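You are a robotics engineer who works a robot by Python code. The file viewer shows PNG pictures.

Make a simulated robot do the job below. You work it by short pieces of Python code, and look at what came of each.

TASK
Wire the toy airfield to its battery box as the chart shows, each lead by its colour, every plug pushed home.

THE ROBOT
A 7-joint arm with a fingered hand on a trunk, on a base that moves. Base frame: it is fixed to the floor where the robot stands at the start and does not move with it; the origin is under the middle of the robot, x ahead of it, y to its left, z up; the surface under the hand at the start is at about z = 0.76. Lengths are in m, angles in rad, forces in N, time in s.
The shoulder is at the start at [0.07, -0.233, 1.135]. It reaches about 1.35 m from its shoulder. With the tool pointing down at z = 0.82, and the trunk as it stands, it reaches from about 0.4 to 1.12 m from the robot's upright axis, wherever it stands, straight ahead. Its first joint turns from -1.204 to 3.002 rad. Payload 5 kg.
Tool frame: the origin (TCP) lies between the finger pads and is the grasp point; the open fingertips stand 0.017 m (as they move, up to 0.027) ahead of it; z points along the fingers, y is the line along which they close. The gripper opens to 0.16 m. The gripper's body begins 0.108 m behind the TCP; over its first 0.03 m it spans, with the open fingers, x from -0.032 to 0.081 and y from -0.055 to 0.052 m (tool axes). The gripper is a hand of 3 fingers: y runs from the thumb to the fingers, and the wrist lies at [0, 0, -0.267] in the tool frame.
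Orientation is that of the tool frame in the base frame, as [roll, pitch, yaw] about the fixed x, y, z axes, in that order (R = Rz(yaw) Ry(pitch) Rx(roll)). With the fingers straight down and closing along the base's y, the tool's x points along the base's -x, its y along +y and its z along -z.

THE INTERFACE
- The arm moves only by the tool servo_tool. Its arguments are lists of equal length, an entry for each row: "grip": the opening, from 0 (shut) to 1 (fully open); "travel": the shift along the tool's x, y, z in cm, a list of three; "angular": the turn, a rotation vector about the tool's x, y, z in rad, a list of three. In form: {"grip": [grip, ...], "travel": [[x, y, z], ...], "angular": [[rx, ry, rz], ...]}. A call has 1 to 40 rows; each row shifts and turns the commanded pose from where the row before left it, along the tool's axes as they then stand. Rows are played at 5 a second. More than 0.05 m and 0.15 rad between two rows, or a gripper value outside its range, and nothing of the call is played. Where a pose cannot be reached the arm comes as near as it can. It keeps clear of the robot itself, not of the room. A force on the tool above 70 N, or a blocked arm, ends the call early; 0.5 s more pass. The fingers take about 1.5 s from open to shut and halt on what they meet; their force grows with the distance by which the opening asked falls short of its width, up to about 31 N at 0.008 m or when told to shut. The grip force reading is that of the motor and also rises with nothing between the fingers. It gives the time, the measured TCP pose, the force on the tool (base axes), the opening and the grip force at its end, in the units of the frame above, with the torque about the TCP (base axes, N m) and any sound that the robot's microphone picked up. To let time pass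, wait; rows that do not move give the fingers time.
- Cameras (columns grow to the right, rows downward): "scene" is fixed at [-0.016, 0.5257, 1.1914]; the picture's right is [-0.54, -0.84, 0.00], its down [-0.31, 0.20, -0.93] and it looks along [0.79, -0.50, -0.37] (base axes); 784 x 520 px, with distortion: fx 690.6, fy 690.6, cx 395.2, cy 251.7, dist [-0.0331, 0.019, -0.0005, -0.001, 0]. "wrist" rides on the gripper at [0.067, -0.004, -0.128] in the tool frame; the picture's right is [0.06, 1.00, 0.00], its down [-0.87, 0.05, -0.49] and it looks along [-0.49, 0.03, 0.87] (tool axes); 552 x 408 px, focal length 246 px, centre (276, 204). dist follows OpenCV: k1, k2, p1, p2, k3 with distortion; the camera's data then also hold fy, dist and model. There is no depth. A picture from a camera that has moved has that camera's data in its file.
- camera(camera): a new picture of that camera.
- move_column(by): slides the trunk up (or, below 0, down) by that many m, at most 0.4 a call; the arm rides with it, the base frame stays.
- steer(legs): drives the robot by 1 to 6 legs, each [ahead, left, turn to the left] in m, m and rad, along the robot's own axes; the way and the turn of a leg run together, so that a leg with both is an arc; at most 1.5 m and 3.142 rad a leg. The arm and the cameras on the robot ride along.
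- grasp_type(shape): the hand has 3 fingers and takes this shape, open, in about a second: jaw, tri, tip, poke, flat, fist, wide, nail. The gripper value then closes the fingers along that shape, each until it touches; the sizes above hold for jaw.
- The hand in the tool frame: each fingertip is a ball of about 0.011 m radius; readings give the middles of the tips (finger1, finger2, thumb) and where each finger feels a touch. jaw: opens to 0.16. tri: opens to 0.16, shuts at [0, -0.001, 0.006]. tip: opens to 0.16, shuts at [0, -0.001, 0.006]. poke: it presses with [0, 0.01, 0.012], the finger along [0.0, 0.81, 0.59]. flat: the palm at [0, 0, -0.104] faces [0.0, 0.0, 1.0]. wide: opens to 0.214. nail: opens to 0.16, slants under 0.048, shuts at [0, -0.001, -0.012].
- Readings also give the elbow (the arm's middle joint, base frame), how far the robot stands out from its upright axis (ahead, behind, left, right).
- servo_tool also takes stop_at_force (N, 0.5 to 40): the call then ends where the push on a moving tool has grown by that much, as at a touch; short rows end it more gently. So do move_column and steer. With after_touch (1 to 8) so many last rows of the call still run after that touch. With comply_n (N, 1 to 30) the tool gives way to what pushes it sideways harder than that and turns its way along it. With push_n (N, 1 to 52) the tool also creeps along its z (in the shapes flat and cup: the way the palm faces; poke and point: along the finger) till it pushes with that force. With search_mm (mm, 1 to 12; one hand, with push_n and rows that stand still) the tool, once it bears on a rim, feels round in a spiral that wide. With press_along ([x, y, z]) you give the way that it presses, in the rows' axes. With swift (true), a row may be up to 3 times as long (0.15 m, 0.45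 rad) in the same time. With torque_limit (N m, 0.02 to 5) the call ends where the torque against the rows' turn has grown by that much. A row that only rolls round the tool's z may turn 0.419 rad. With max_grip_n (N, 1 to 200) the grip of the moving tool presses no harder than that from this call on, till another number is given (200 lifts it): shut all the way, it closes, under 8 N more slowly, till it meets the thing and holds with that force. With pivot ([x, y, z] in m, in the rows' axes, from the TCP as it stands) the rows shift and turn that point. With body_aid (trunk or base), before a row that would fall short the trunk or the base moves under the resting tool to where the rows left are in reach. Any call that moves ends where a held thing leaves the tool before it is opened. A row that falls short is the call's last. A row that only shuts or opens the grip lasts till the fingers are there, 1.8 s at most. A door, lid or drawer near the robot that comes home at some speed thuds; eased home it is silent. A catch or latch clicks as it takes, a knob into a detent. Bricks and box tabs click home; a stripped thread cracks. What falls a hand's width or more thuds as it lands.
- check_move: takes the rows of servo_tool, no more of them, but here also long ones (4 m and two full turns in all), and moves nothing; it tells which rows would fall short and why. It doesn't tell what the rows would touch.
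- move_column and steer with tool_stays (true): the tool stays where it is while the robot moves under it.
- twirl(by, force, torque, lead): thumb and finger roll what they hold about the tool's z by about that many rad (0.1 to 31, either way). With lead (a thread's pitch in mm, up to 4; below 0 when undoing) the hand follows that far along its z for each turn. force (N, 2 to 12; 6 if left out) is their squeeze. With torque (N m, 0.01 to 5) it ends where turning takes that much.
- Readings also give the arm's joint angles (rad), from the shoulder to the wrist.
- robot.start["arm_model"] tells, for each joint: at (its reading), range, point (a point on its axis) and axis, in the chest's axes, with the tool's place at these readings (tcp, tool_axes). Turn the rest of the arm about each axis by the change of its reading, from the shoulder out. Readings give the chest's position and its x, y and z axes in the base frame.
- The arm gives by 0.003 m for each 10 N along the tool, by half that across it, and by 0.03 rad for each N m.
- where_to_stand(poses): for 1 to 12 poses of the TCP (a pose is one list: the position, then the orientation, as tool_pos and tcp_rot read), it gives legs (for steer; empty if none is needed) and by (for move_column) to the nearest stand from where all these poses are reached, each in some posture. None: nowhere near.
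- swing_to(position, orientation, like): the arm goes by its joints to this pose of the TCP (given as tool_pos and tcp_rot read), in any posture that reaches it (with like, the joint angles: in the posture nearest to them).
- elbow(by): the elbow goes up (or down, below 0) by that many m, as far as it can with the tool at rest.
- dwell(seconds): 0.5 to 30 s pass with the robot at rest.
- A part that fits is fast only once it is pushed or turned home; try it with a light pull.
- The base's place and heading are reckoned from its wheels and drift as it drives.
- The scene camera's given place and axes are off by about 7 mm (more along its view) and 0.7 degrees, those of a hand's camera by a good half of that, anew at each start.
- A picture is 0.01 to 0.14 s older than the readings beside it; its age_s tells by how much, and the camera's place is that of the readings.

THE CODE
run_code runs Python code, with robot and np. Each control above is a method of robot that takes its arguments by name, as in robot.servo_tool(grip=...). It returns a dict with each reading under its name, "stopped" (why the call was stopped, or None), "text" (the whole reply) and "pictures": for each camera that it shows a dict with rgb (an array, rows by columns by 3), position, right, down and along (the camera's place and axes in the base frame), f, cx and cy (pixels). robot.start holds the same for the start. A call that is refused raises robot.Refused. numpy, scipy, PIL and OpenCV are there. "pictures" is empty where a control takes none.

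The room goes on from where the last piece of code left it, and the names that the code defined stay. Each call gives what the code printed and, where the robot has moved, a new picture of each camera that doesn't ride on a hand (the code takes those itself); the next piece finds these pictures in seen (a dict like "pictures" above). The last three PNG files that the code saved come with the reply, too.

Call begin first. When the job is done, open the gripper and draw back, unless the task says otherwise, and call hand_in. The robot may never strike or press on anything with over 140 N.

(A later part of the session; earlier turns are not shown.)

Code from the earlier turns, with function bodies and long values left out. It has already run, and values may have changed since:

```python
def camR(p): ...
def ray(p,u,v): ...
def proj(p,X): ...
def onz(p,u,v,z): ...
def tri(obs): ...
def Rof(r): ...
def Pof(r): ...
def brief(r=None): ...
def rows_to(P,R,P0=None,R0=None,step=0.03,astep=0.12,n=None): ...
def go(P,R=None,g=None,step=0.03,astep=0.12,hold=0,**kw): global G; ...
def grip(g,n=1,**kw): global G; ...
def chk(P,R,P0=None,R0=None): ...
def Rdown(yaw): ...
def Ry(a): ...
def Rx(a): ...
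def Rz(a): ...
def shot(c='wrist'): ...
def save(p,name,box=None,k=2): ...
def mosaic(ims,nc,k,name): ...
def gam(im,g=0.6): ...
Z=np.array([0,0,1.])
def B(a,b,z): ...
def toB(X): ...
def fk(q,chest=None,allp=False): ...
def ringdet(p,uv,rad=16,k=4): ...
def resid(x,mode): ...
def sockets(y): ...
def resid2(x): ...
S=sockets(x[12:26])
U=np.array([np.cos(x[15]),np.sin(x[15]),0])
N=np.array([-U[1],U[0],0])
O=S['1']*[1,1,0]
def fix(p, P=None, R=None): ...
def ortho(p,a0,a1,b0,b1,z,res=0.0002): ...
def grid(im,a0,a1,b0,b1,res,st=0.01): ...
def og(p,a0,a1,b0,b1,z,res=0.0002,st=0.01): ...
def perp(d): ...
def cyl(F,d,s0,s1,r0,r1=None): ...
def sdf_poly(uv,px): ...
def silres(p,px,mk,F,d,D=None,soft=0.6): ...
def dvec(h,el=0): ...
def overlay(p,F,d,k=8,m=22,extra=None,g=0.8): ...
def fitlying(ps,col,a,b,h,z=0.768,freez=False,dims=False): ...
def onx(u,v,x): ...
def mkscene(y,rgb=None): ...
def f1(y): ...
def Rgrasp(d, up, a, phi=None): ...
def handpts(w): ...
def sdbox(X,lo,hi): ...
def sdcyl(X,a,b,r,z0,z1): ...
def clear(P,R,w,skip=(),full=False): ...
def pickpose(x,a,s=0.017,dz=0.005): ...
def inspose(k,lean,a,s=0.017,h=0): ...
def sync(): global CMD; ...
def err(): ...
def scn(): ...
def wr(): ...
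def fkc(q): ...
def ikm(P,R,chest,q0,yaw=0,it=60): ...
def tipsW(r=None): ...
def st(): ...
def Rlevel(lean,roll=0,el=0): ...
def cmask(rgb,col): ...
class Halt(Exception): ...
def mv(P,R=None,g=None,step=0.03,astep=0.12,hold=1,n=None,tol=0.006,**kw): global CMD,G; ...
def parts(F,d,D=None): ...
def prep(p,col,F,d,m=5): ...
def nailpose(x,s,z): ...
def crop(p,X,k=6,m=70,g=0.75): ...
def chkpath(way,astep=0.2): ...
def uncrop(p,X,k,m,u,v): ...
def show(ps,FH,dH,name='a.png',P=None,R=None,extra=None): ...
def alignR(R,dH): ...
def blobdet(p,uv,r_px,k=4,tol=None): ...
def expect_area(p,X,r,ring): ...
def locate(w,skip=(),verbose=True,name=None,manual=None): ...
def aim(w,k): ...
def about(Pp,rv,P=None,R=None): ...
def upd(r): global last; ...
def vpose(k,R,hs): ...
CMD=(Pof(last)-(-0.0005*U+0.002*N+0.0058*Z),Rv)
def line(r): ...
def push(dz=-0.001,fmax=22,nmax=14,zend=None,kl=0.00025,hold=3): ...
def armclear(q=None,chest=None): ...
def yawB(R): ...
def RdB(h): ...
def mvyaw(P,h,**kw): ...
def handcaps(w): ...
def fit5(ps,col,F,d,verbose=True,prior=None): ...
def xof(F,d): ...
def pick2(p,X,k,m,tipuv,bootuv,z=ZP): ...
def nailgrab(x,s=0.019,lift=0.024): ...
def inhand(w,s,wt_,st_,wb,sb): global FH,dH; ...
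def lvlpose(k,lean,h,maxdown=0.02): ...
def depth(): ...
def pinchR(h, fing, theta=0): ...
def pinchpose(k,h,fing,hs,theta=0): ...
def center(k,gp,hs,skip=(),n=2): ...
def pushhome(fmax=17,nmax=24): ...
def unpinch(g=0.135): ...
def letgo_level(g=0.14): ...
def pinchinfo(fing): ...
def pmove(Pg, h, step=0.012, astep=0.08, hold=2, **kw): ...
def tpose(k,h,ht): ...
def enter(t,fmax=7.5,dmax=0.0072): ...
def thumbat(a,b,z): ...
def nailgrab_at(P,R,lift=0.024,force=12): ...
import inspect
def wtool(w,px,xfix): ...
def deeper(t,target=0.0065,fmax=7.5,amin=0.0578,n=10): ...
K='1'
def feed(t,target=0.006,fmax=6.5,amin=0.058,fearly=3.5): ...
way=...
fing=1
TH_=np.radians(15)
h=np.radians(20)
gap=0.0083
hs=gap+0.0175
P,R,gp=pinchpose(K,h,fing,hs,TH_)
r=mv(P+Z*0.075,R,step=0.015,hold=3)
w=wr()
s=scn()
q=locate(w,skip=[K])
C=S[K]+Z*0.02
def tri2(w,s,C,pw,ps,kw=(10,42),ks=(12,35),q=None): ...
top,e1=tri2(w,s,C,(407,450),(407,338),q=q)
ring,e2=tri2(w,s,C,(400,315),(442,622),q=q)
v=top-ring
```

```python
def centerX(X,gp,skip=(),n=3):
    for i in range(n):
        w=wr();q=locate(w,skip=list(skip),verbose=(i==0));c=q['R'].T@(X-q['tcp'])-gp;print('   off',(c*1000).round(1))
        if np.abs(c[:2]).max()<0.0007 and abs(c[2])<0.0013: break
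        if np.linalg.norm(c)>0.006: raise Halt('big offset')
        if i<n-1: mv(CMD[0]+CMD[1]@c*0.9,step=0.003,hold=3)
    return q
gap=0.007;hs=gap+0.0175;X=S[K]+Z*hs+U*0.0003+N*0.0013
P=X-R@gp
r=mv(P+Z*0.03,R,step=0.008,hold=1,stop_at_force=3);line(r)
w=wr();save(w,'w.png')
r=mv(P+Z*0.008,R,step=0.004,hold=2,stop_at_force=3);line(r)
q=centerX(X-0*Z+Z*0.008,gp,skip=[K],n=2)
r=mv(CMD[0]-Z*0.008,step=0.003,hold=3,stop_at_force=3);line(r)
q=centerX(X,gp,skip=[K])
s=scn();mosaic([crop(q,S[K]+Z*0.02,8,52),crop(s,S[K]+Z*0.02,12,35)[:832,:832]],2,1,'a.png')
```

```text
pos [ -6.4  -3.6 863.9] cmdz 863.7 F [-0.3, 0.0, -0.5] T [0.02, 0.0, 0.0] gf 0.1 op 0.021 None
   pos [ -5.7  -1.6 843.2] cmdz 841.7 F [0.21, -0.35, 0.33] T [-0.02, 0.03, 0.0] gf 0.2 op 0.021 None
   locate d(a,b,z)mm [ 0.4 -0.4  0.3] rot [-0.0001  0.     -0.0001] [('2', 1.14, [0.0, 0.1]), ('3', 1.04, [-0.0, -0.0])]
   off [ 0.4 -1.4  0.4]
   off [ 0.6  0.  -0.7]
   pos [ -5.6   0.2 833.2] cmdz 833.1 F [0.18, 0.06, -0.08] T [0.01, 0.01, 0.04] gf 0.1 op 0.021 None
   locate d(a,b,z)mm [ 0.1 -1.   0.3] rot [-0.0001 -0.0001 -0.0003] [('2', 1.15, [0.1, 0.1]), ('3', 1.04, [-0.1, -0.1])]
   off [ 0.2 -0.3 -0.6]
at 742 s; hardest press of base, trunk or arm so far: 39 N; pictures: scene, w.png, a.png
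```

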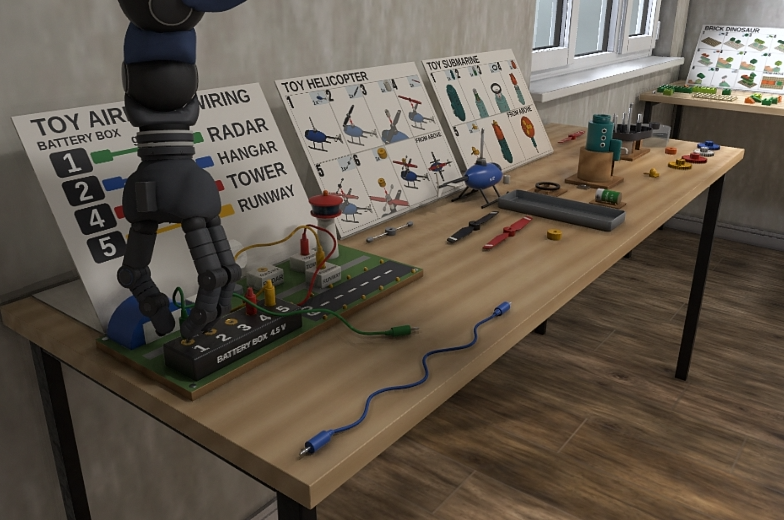

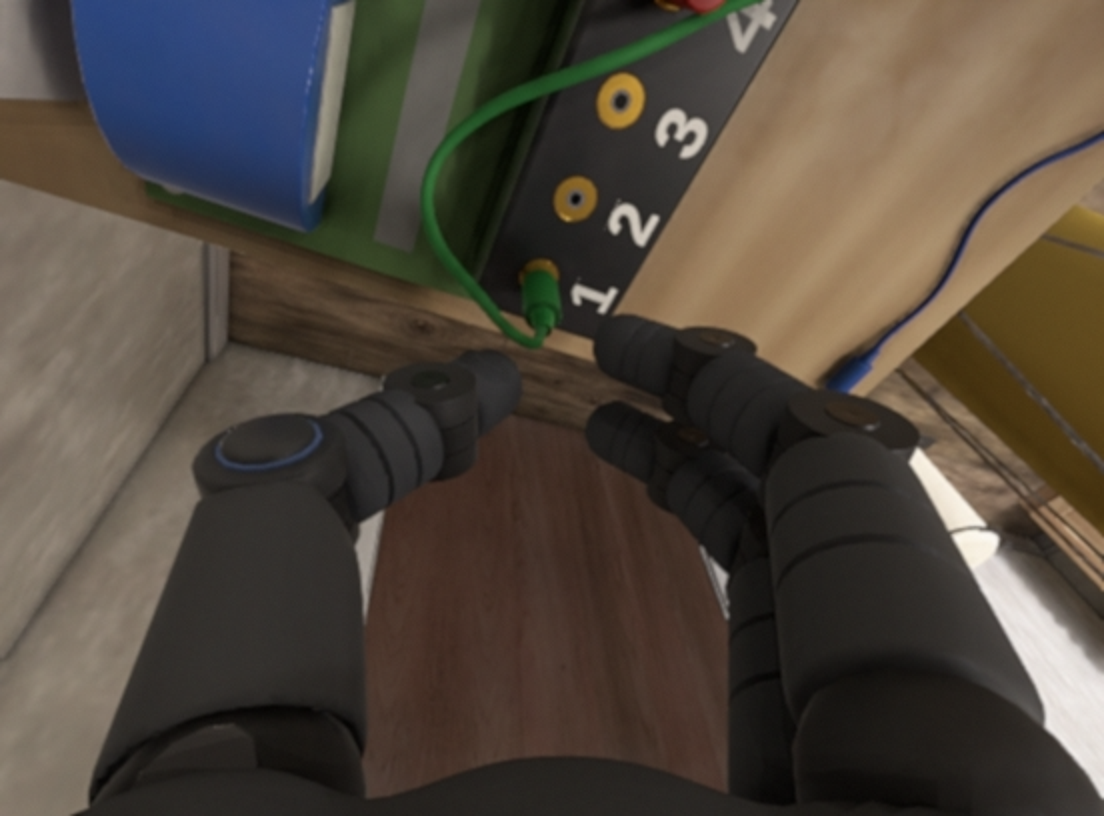

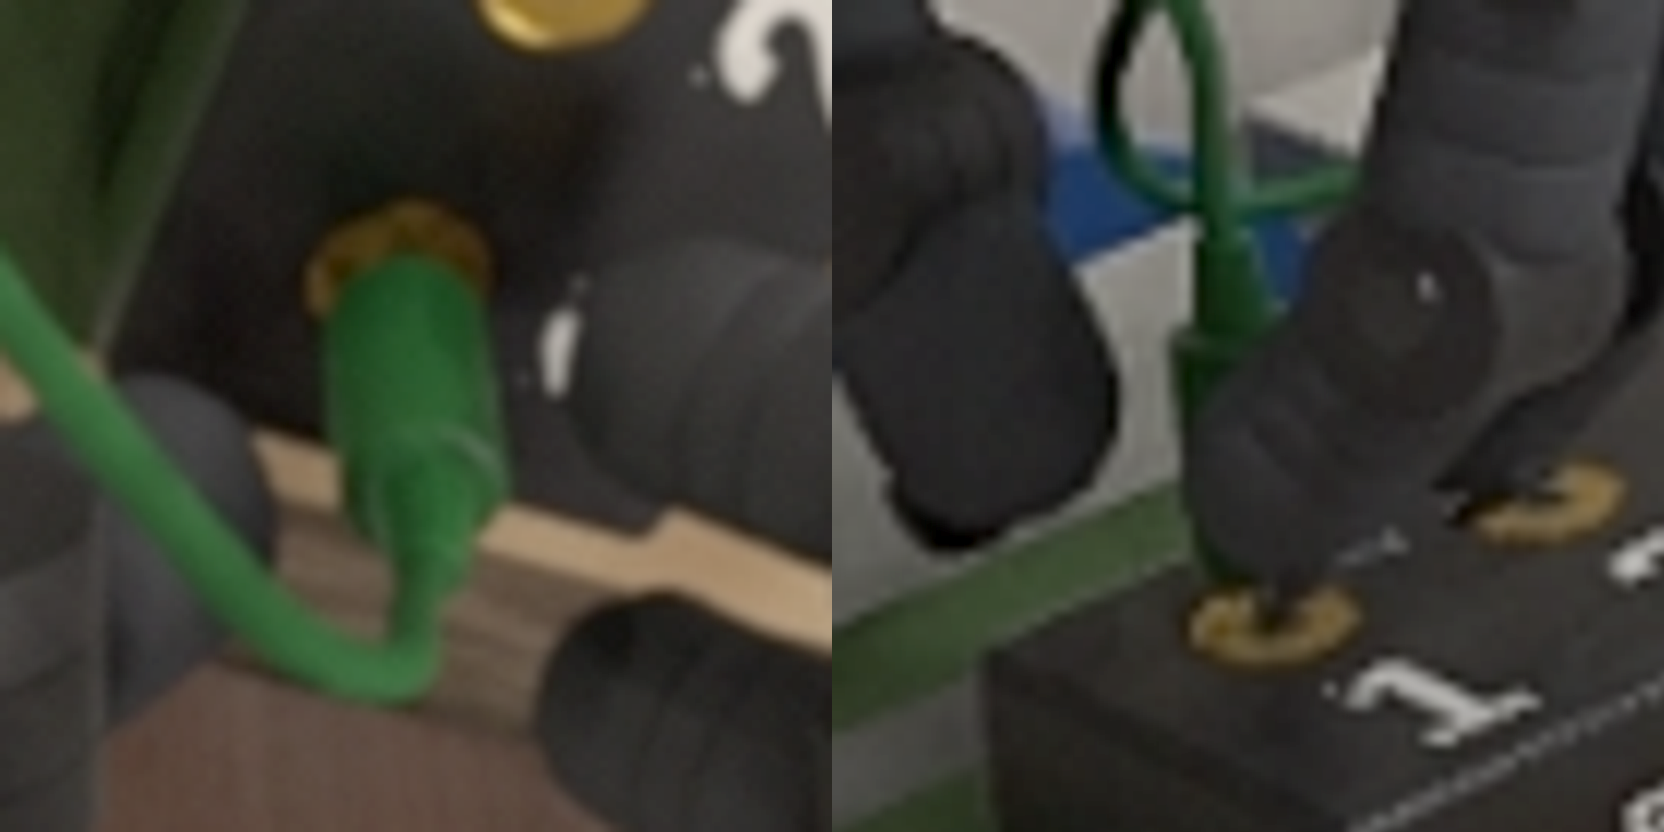

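```python
r=grip(0,4,max_grip_n=7);line(r);pinchinfo(fing)
r=grip(0,3,max_grip_n=16);line(r);pc=pinchinfo(fing)
w_in=locate(wr(),skip=[K]);s=scn()
dW=-(Z*0.0305+U*0.0004+N*0.0016);dW/=np.linalg.norm(dW)
FH=w_in['R'].T@(S[K]-dW*gap-w_in['tcp']);dH=w_in['R'].T@dW;print(FH,dH)
show([w_in,s],FH,dH,extra=[S[K]])
```

```text
pos [ -5.5   0.3 832.9] cmdz 833.1 F [0.06, -0.02, 0.2] T [-0.01, 0.01, -0.01] gf 6.7 op 0.0032 [[0.0116, 0.0074, 0.006], None, [0.0047, -0.0031, 0.004]]
   pinch centre [8.1 2.2 5. ] span 30.4 off line -0.1 gf 6.7
   pos [ -5.6   0.4 832.7] cmdz 833.1 F [0.1, 0.16, -0.18] T [-0.01, 0.03, 0.02] gf 16.4 op 0.0022 [[0.0124, 0.0078, 0.0065], None, [0.0033, -0.0032, 0.0047]]
   pinch centre [7.8 2.3 5.6] span 29.5 off line 0.6 gf 16.4
   locate d(a,b,z)mm [1.2 0.2 1.9] rot [-0.0002 -0.0002 -0.0016] [('2', 1.15, [0.5, 1.3]), ('3', 0.82, [-0.4, -0.6])]
[ 0.0099 -0.0013  0.0232] [ 0.1871 -0.0822  0.9789]
at 744 s; hardest press of base, trunk or arm so far: 39 N; pictures: scene, a.png
```

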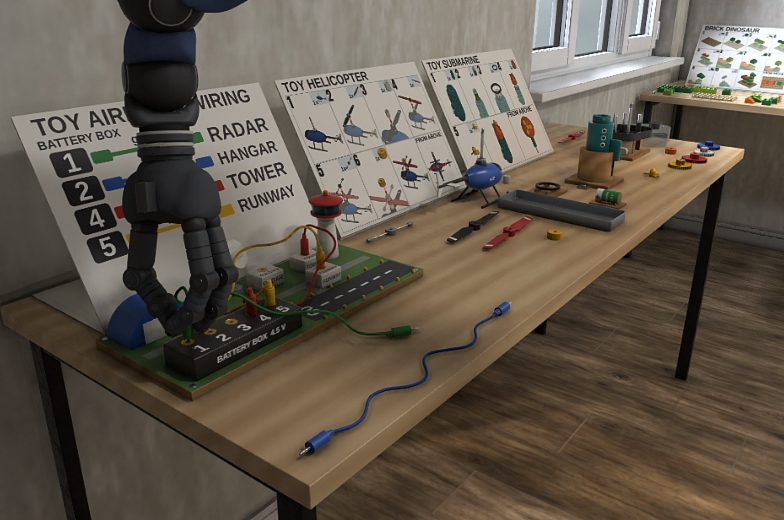

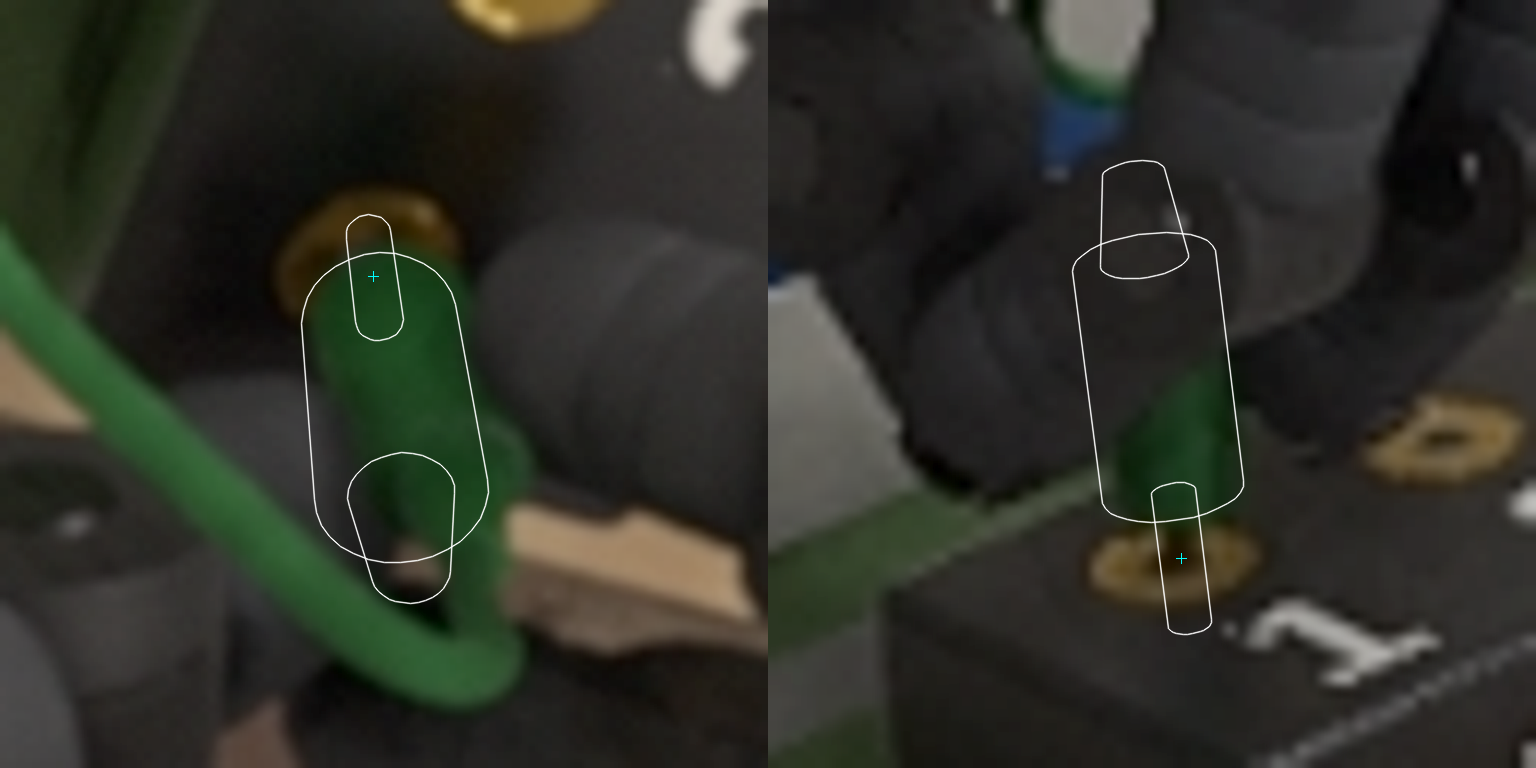

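```python
w_in=locate(wr(),skip=[K,'3'])
e=w_in['R'].T@(S[K]-w_in['tcp']);dH=(e-pc)/np.linalg.norm(e-pc);FH=e-dH*gap;print(FH,dH,np.linalg.norm(FH-pc))
dWn=w_in['R']@dH;print('world dir',dWn@U,dWn@N)
for i in range(10):
    r=mv(CMD[0]-dWn*0.001,n=1,hold=2,tol=0.012);print(i,r['mean force'],r['gripper_force'])
    if r['mean force'][2]<-9: break
r=mv(CMD[0]+Z*0.012,step=0.004,hold=3);line(r);pc=pinchinfo(fing)
w=wr();s=scn();show([w,s],FH,dH,extra=[S[K]])
```

```text
locate d(a,b,z)mm [ 0.1 -1.1  0.3] rot [-0.0001 -0.      0.0001] [('2', 1.15, [0.0, 0.0])]
[ 0.011  -0.001   0.0215] [ 0.1891 -0.202   0.961 ] 0.01652007324656118
world dir -0.050668284569004976 0.06258411491362238
0 [-0.15, 0.55, -2.32] 15.7
1 [-0.13, -0.39, -2.19] 15.8
2 [-0.08, 0.11, -1.13] 16.1
3 [0.46, 0.24, -0.55] 16.1
4 [-0.28, 0.25, -0.14] 16.0
5 [0.11, -0.12, -0.26] 15.8
6 [-0.27, -0.1, 0.3] 16.2
7 [-0.08, -0.12, -0.36] 16.0
8 [-0.12, -0.33, 0.18] 16.1
9 [0.23, 0.35, 0.01] 15.7
   pos [ -4.9  -2.5 856.3] cmdz 855.1 F [-0.1, -0.51, 0.28] T [0.0, -0.03, 0.01] gf 16.2 op 0.0001 [[0.0116, 0.0088, 0.0065], None, [0.003, -0.0026, 0.0049]]
   pinch centre [7.3 3.1 5.7] span 29.8 off line -0.3 gf 16.2
at 755 s; hardest press of base, trunk or arm so far: 39 N; pictures: scene, a.png
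```

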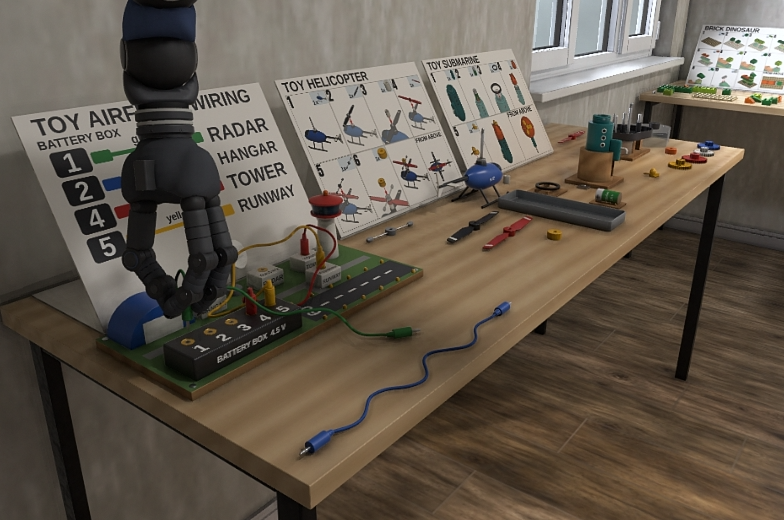

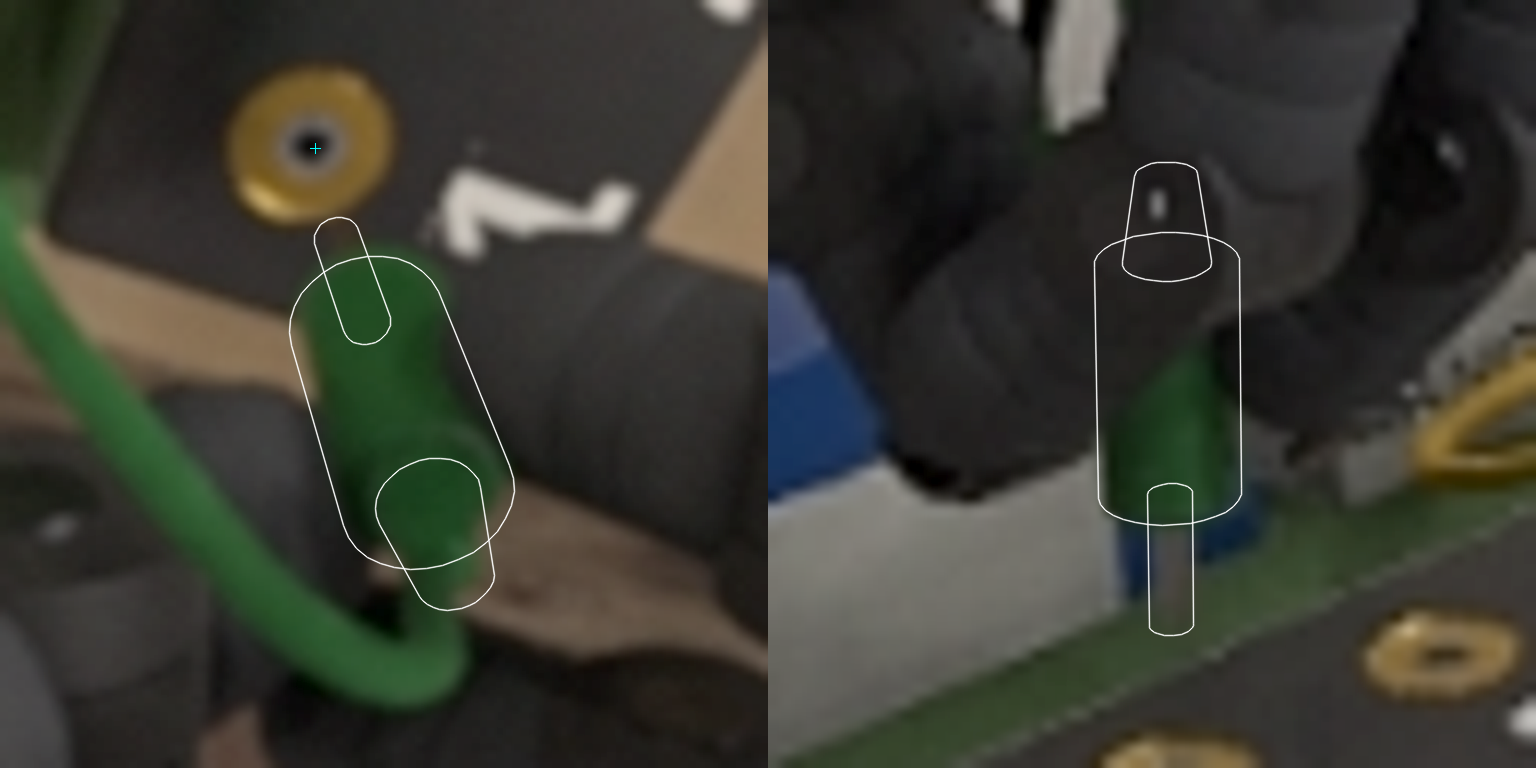

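```python
r=pmove(B(.02,-.01,.91),np.radians(15),step=0.012,hold=0);line(r)
r=pmove(B(.13,-.02,.97),np.radians(-85),step=0.015,astep=0.1,hold=0);line(r)
r=pmove(B(.20,.03,.95),np.radians(-184),step=0.015,astep=0.1,hold=3);line(r);pc=pinchinfo(fing)
w=wr();s=scn();show([w,s],FH,dH);save(w,'w.png');save(s,'s.png')
```

```text
pos [ 15.1 -15.6 917.6] cmdz 916.7 F [-0.9, -0.1, -0.7] T [0.01, 0.01, 0.01] gf 16.5 op 0.0001 [[0.0121, 0.0085, 0.0063], None, [0.0026, -0.0021, 0.0054]]
   pos [129.2 -17.2 977.9] cmdz 976.7 F [0.2, 0.1, 0.0] T [0.03, 0.01, 0.0] gf 15.8 op 0.0001 [[0.0124, 0.0089, 0.0058], None, [0.0018, -0.0013, 0.0058]]
   pos [204.6  26.6 958.8] cmdz 956.7 F [0.34, -0.12, -0.41] T [0.03, -0.01, 0.0] gf 16.3 op 0.0001 [[0.0117, 0.0091, 0.0057], None, [0.0006, -0.0019, 0.0044]]
   pinch centre [6.2 3.6 5.1] span 30.8 off line -1.9 gf 16.3
at 766 s; hardest press of base, trunk or arm so far: 39 N; pictures: scene, a.png, w.png, s.png
```

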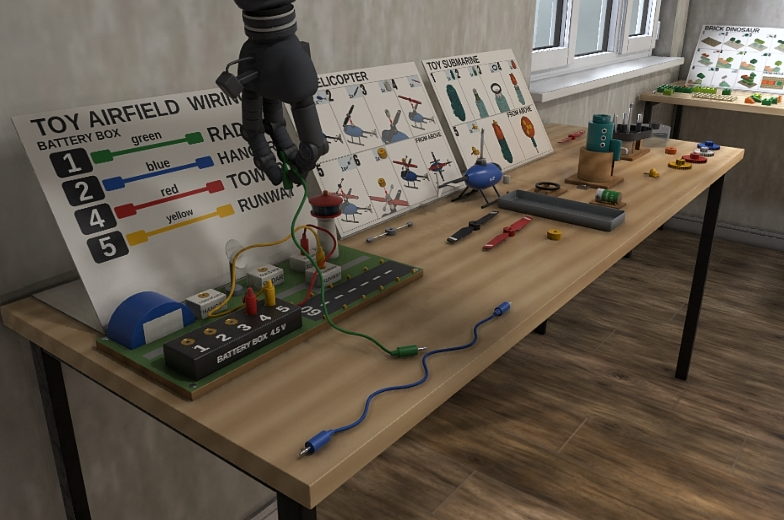

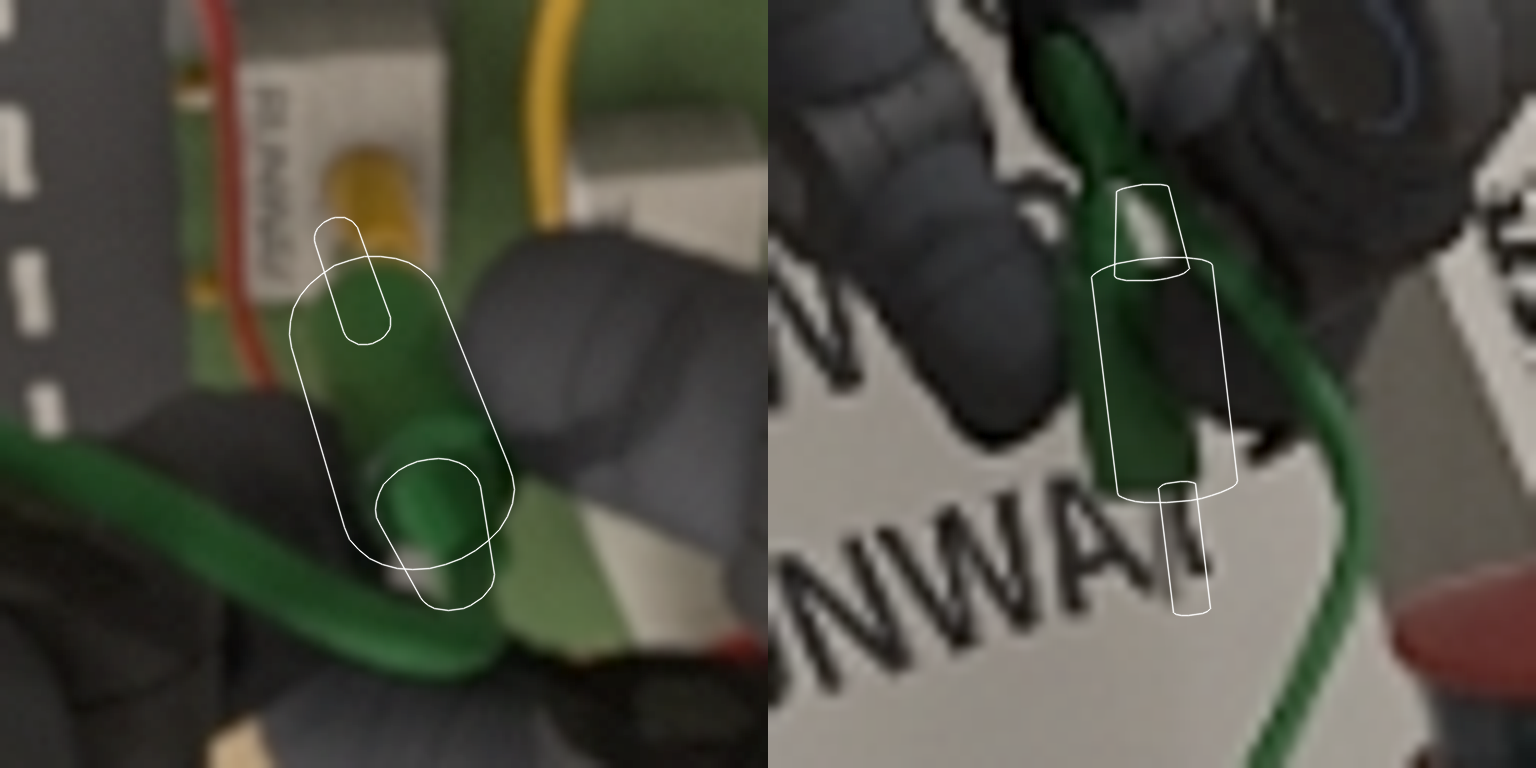

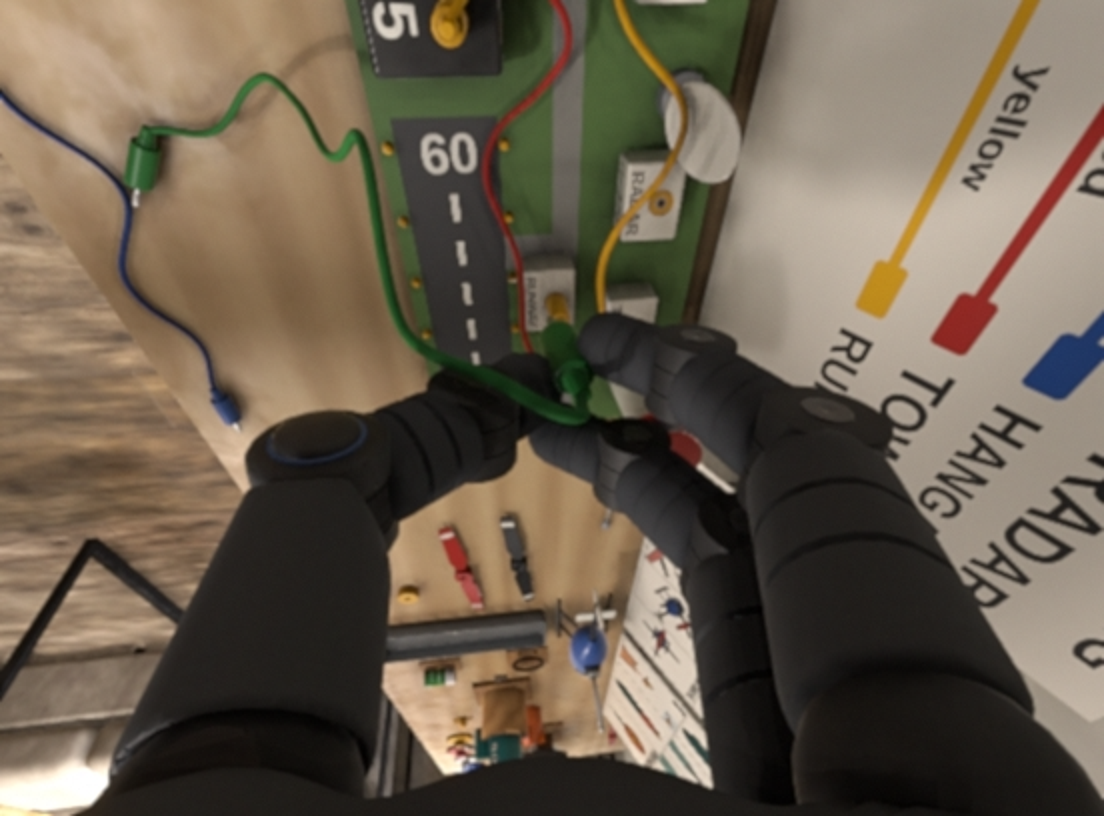

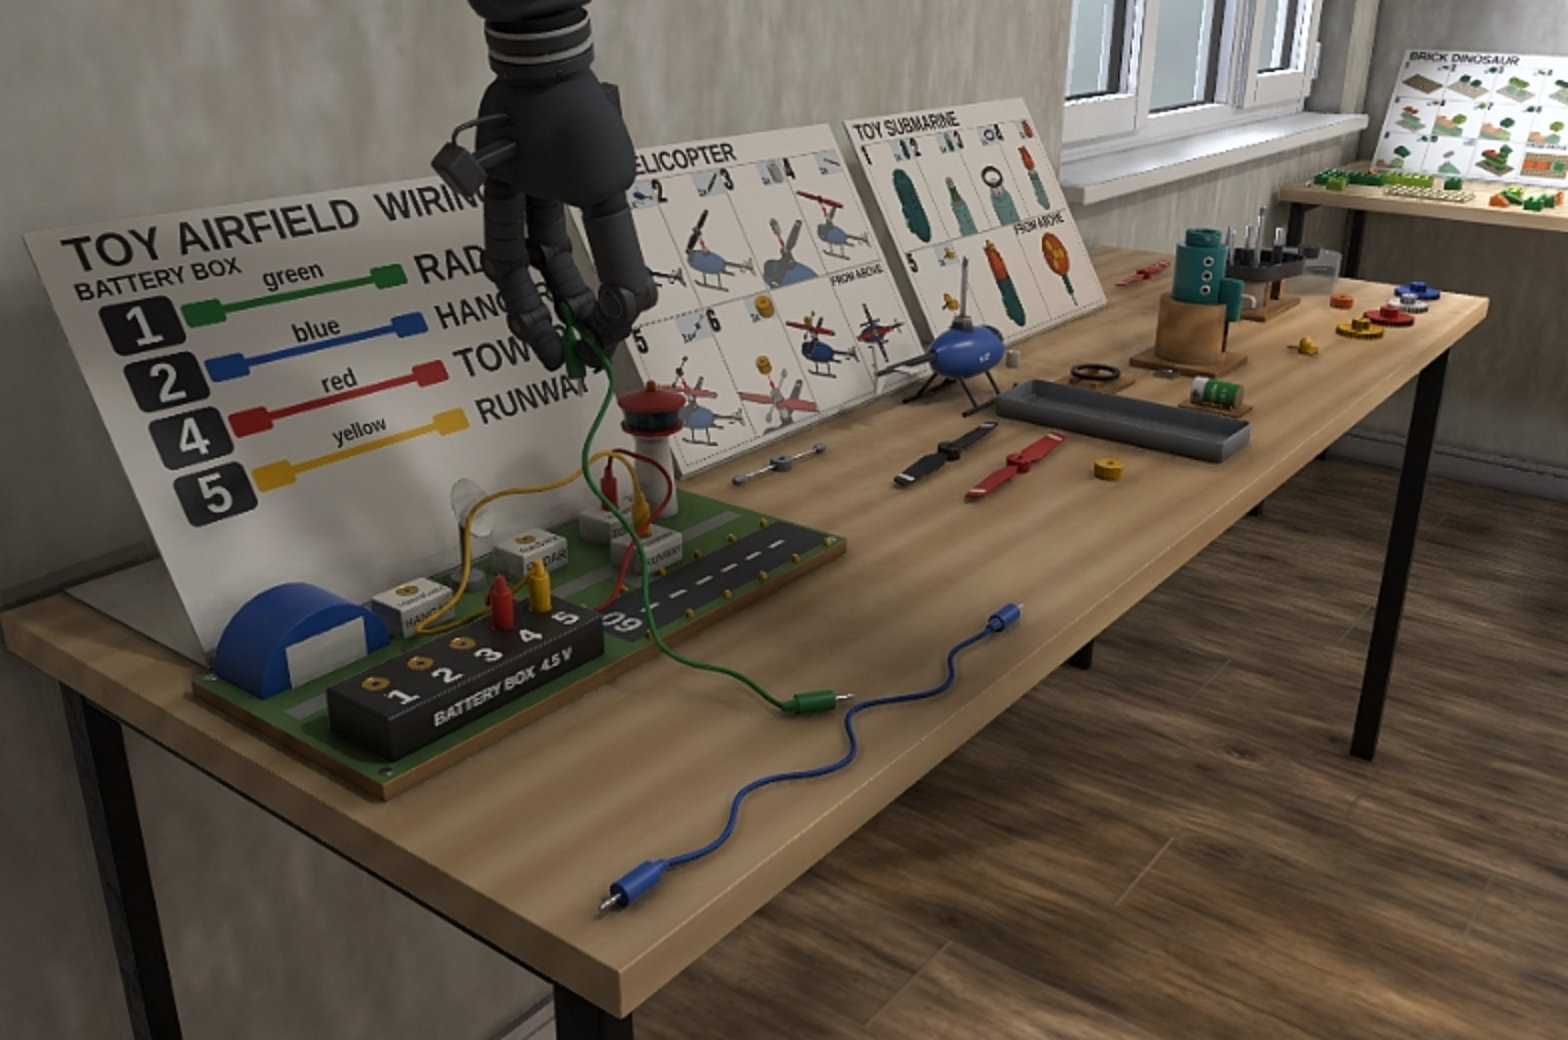

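```python
K='RADAR';h=np.radians(-184)
P,R=tpose(K,h,0.075);print(clear(P,R,0.012),clear(P-Z*0.089,R,0.012),yawB(R),toB(O+R[:,2]))
print(chkpath([(P,R),(P-Z*0.089,R)]))
r=mv(P,R,step=0.01,astep=0.06,hold=4);line(r);pc=pinchinfo(fing)
w=wr();s=scn();q=locate(w);t=aim(q,K);show([q,s],FH,dH,extra=[S[K]]);save(w,'w.png')
```

```text
{'dish': (49.6, 0), 'mast': (70.4, 0), 'plugRUNWAY': (78.3, 6), 'plugTOWER': (85.0, 3)} {'boxRADAR': (3.1, 6), 'dish': (8.3, 1), 'mast': (24.3, 1), 'board': (25.1, 6)} -3.2424600188089983 [ 0.2048  0.186  -0.961 ]
(4, 'every row is in reach')
   pos [218.2 100.  907.8] cmdz 906.1 F [-0.24, -0.2, -0.6] T [0.01, 0.0, -0.01] gf 16.3 op 0.0001 [[0.0126, 0.0098, 0.0055], None, [0.002, -0.0017, 0.005]]
   pinch centre [7.3 4.  5.2] span 30.8 off line -1.1 gf 16.3
   locate d(a,b,z)mm [1.2 1.  0. ] rot [-0.0005 -0.0005  0.0005] [('RADAR', 1.11, [-0.0, 0.1]), ('L00', np.float64(1.12), [0.2, -0.2]), ('L10', np.float64(1.2), [-0.2, 0.0]), ('L11', np.float64(1.22), [0.1, -0.0])]
   tip-socket (a,b,z) mm [ 0.5 -0.8 77. ] tilt [0.006 0.001]
at 772 s; hardest press of base, trunk or arm so far: 39 N; pictures: scene, a.png, w.png
```

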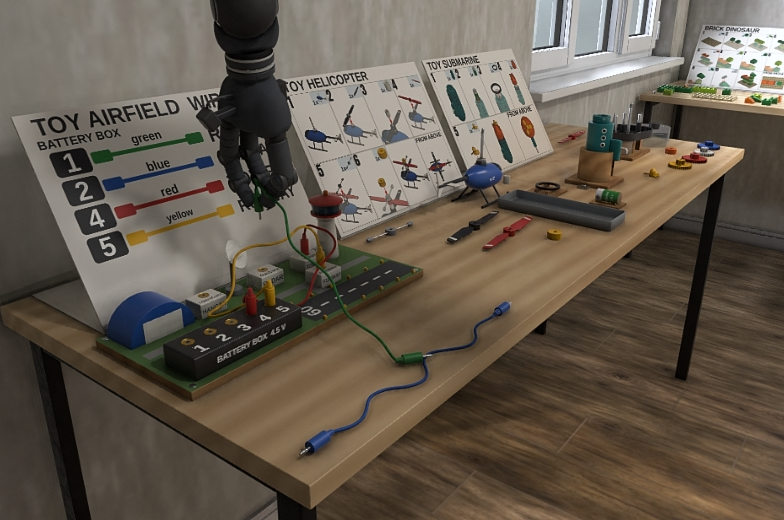

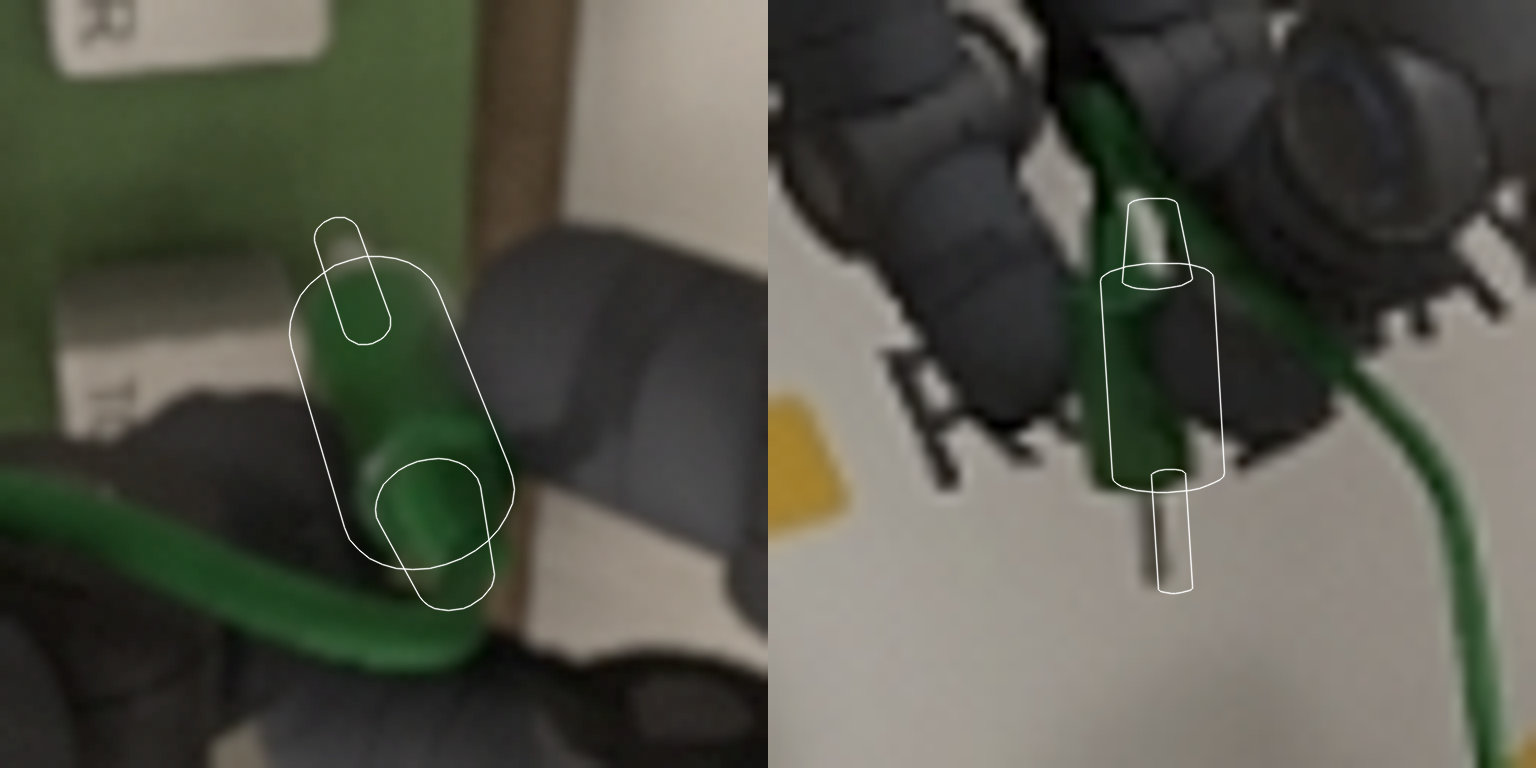

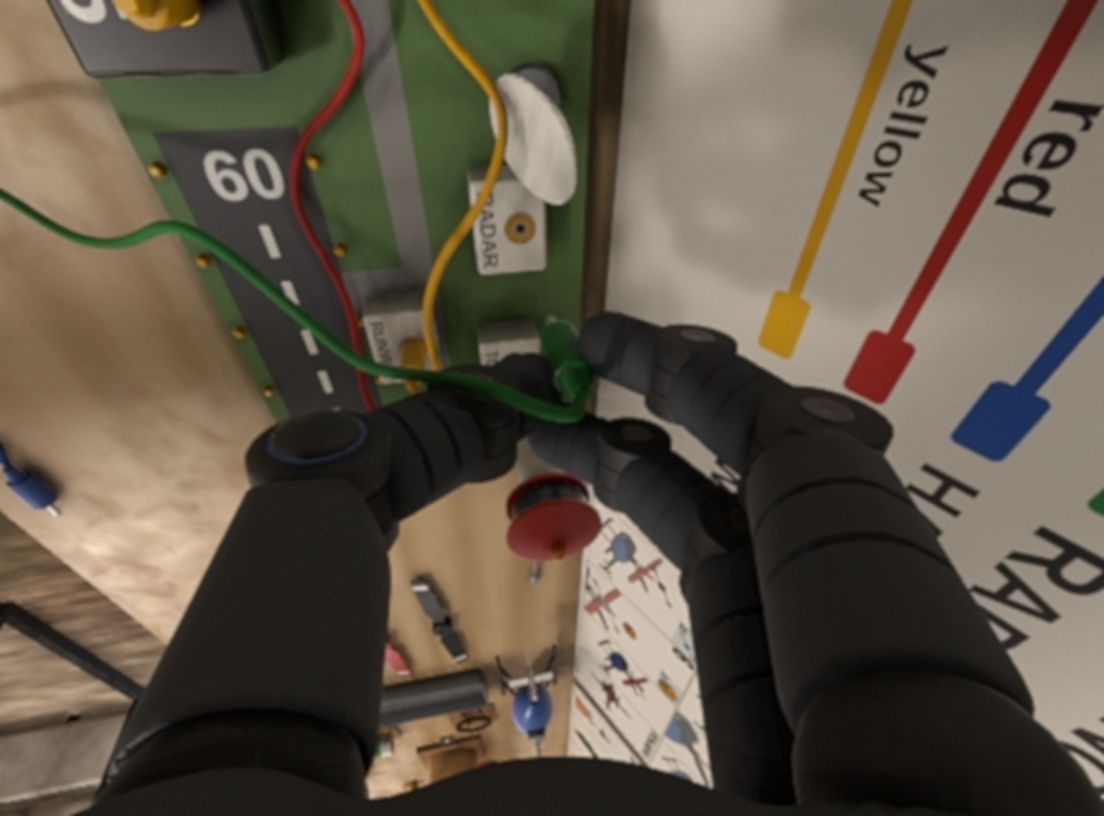

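```python
P,R=tpose(K,h,0.03)
r=mv(P,R,step=0.006,hold=4,stop_at_force=3);line(r)
pcs=[]
for i in range(3):
    r=grip(0,1);pcs.append(pinchinfo(fing))
pc=np.mean(pcs,0)
w=wr();s=scn();q=locate(w);t=aim(q,K)
C=w['tcp']+w['R']@(FH+dH*0.004)
mosaic([crop(w,C,14,30),crop(s,C,14,30)],2,1,'a.png');save(w,'w.png')
```

```text
pos [218.7 100.6 863.7] cmdz 861.1 F [-0.14, -0.28, 0.09] T [0.0, -0.01, 0.0] gf 15.7 op 0.0001 [[0.0114, 0.0097, 0.0059], None, [0.0026, -0.0015, 0.0055]]
   pinch centre [6.7 3.6 5.3] span 30.8 off line -1.4 gf 16.3
   pinch centre [6.8 3.4 5.9] span 30.8 off line -1.2 gf 16.0
   pinch centre [6.2 3.3 5. ] span 30.8 off line -1.6 gf 16.3
   locate d(a,b,z)mm [-0.1  0.3  0.2] rot [-0.0001  0.002  -0.0005] [('RADAR', 1.1, [0.1, 0.0]), ('L00', np.float64(0.99), [-0.5, 0.1]), ('L10', np.float64(1.16), [0.1, -0.1]), ('L11', np.float64(0.95), [-0.4, 0.2]), ('L30', np.float64(1.05), [1.4, -0.1]), ('L51', np.float64(0.78), [-0.2, -0.6])]
   tip-socket (a,b,z) mm [-0.3 -0.8 32.7] tilt [0.005 0.001]
at 775 s; hardest press of base, trunk or arm so far: 39 N; pictures: scene, a.png, w.png
```

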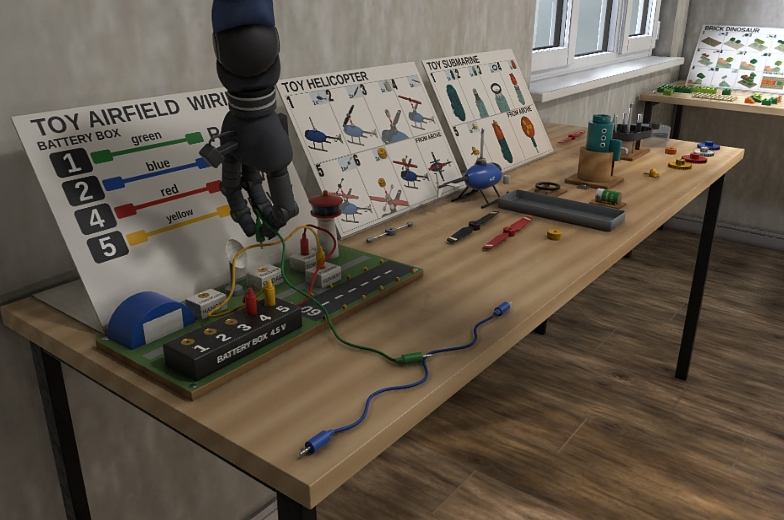

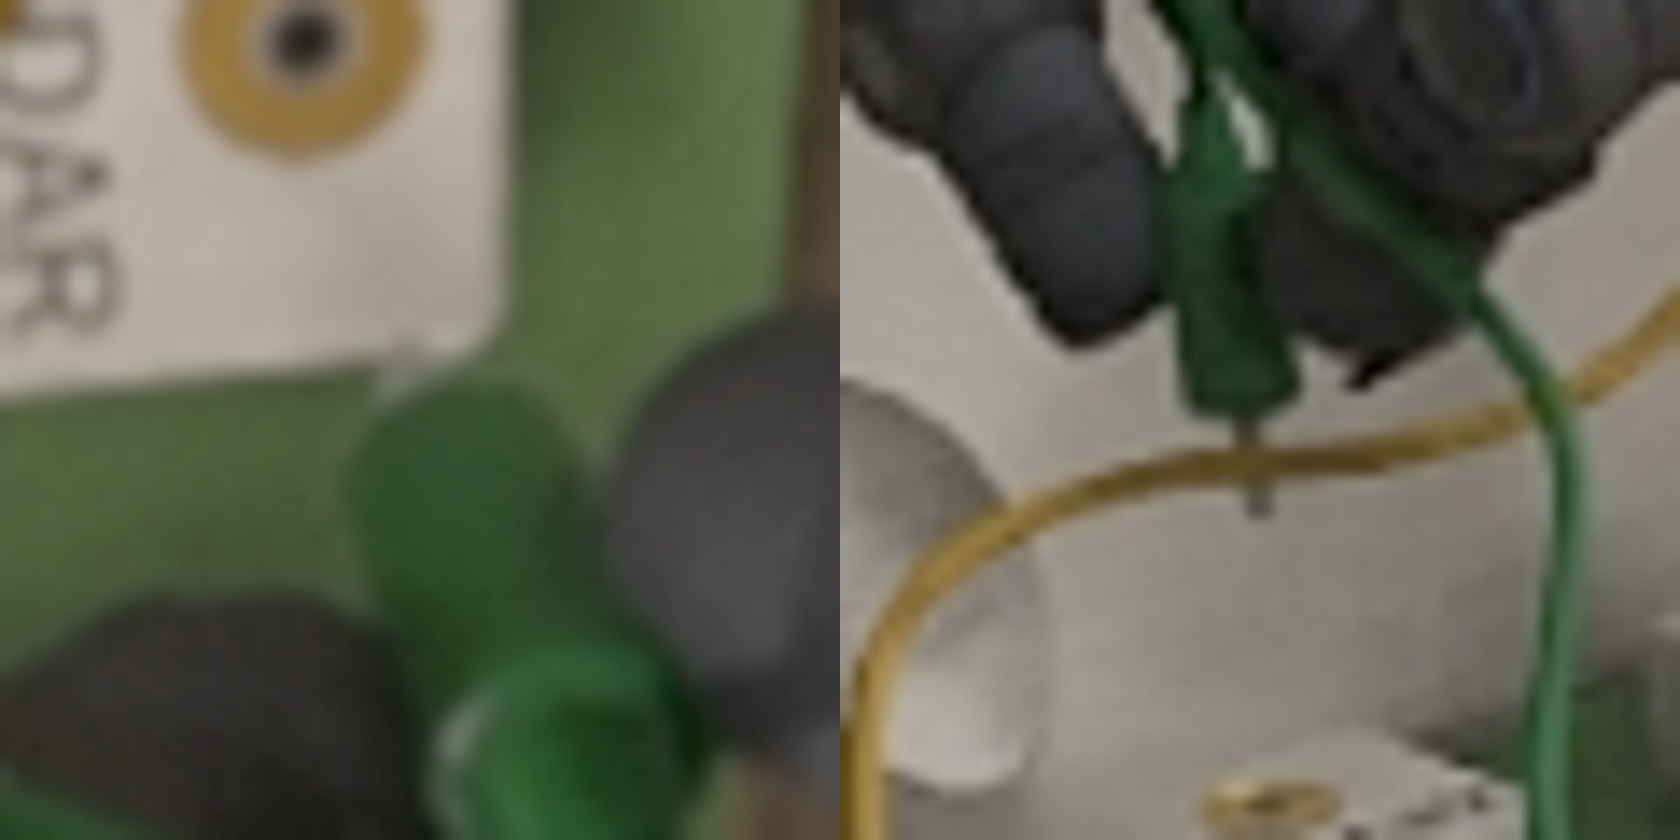

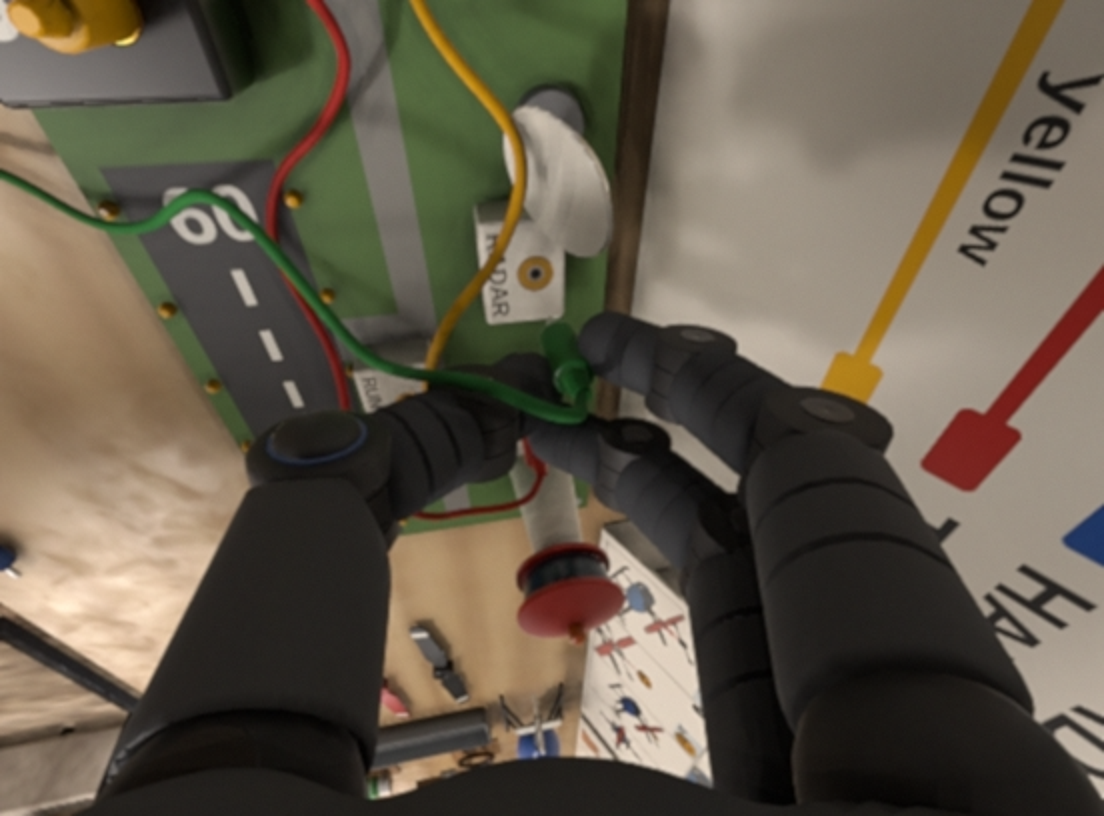

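```python
def uc(p,px,k=14,m=30): return np.array(uncrop(p,C,k,m,*px))
ds=proj(s,S[K])-uc(s,(432,803));print('scene offset px',ds)
pts=[]
for pw,ps in [((410,372),(417,500)),((462,490),(402,390)),((572,765),(376,185))]:
    X,e=tri([(q,*uc(w,pw)),(s,*(uc(s,ps)+ds))]);p_=q['R'].T@(X-q['tcp']);pts.append(p_);print(p_,e)
print('pc',pc,'model tip',FH+dH*0.012,'FH',FH,'top',FH-dH*0.024)
d1=pts[0]-pts[2];print(d1/np.linalg.norm(d1),np.linalg.norm(d1),dH)
```

```text
scene offset px [1.2261 0.5946]
[ 0.0123 -0.0028  0.0342] [0.0005 0.0005]
[ 0.011  -0.0001  0.0222] [0.0005 0.0005]
[0.0079 0.0048 0.0001] [0.0008 0.0008]
pc [0.0066 0.0034 0.0054] model tip [ 0.0132 -0.0035  0.033 ] FH [ 0.011  -0.001   0.0215] top [ 0.0064  0.0038 -0.0016]
[ 0.1256 -0.2137  0.9688] 0.03519010781347037 [ 0.1891 -0.202   0.961 ]
at 775 s; hardest press of base, trunk or arm so far: 39 N; pictures: none, as the robot has not moved
```

```python
dH=np.array([0.15,-0.21,0.966]);dH/=np.linalg.norm(dH);FH=np.array([0.0123,-0.0029,0.0338])-dH*0.012
P,R=tpose(K,h,0.006);print(clear(P-Z*0.02,R,0.012))
r=mv(P,R,step=0.004,astep=0.03,hold=4,stop_at_force=3);line(r);pinchinfo(fing)
w=wr();s=scn();q=locate(w);t=aim(q,K);show([q,s],FH,dH,extra=[S[K]]);save(w,'w.png')
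```

```text
{'boxRADAR': (3.1, 6), 'dish': (8.8, 1), 'board': (25.1, 6), 'mast': (25.1, 1)}
   pos [218.   99.5 839.8] cmdz 837.3 F [0.7, 0.15, -0.11] T [-0.01, -0.02, 0.05] gf 15.8 op 0.0001 [[0.0117, 0.0086, 0.006], None, [0.0018, -0.0028, 0.0056]]
   pinch centre [6.8 2.9 5.8] span 30.8 off line -1.0 gf 15.8
   locate d(a,b,z)mm [1.2 0.4 0.8] rot [-0.0003  0.0001  0.0004] [('RADAR', 1.14, [0.0, 0.1]), ('L10', np.float64(1.14), [-0.2, 0.0]), ('L11', np.float64(1.18), [-0.0, -0.2]), ('L20', np.float64(1.15), [0.2, -0.2]), ('L30', np.float64(1.3), [0.1, 0.1])]
   tip-socket (a,b,z) mm [-0.3 -0.4  8. ] tilt [0.004 0.006]
at 778 s; hardest press of base, trunk or arm so far: 39 N; pictures: scene, a.png, w.png
```

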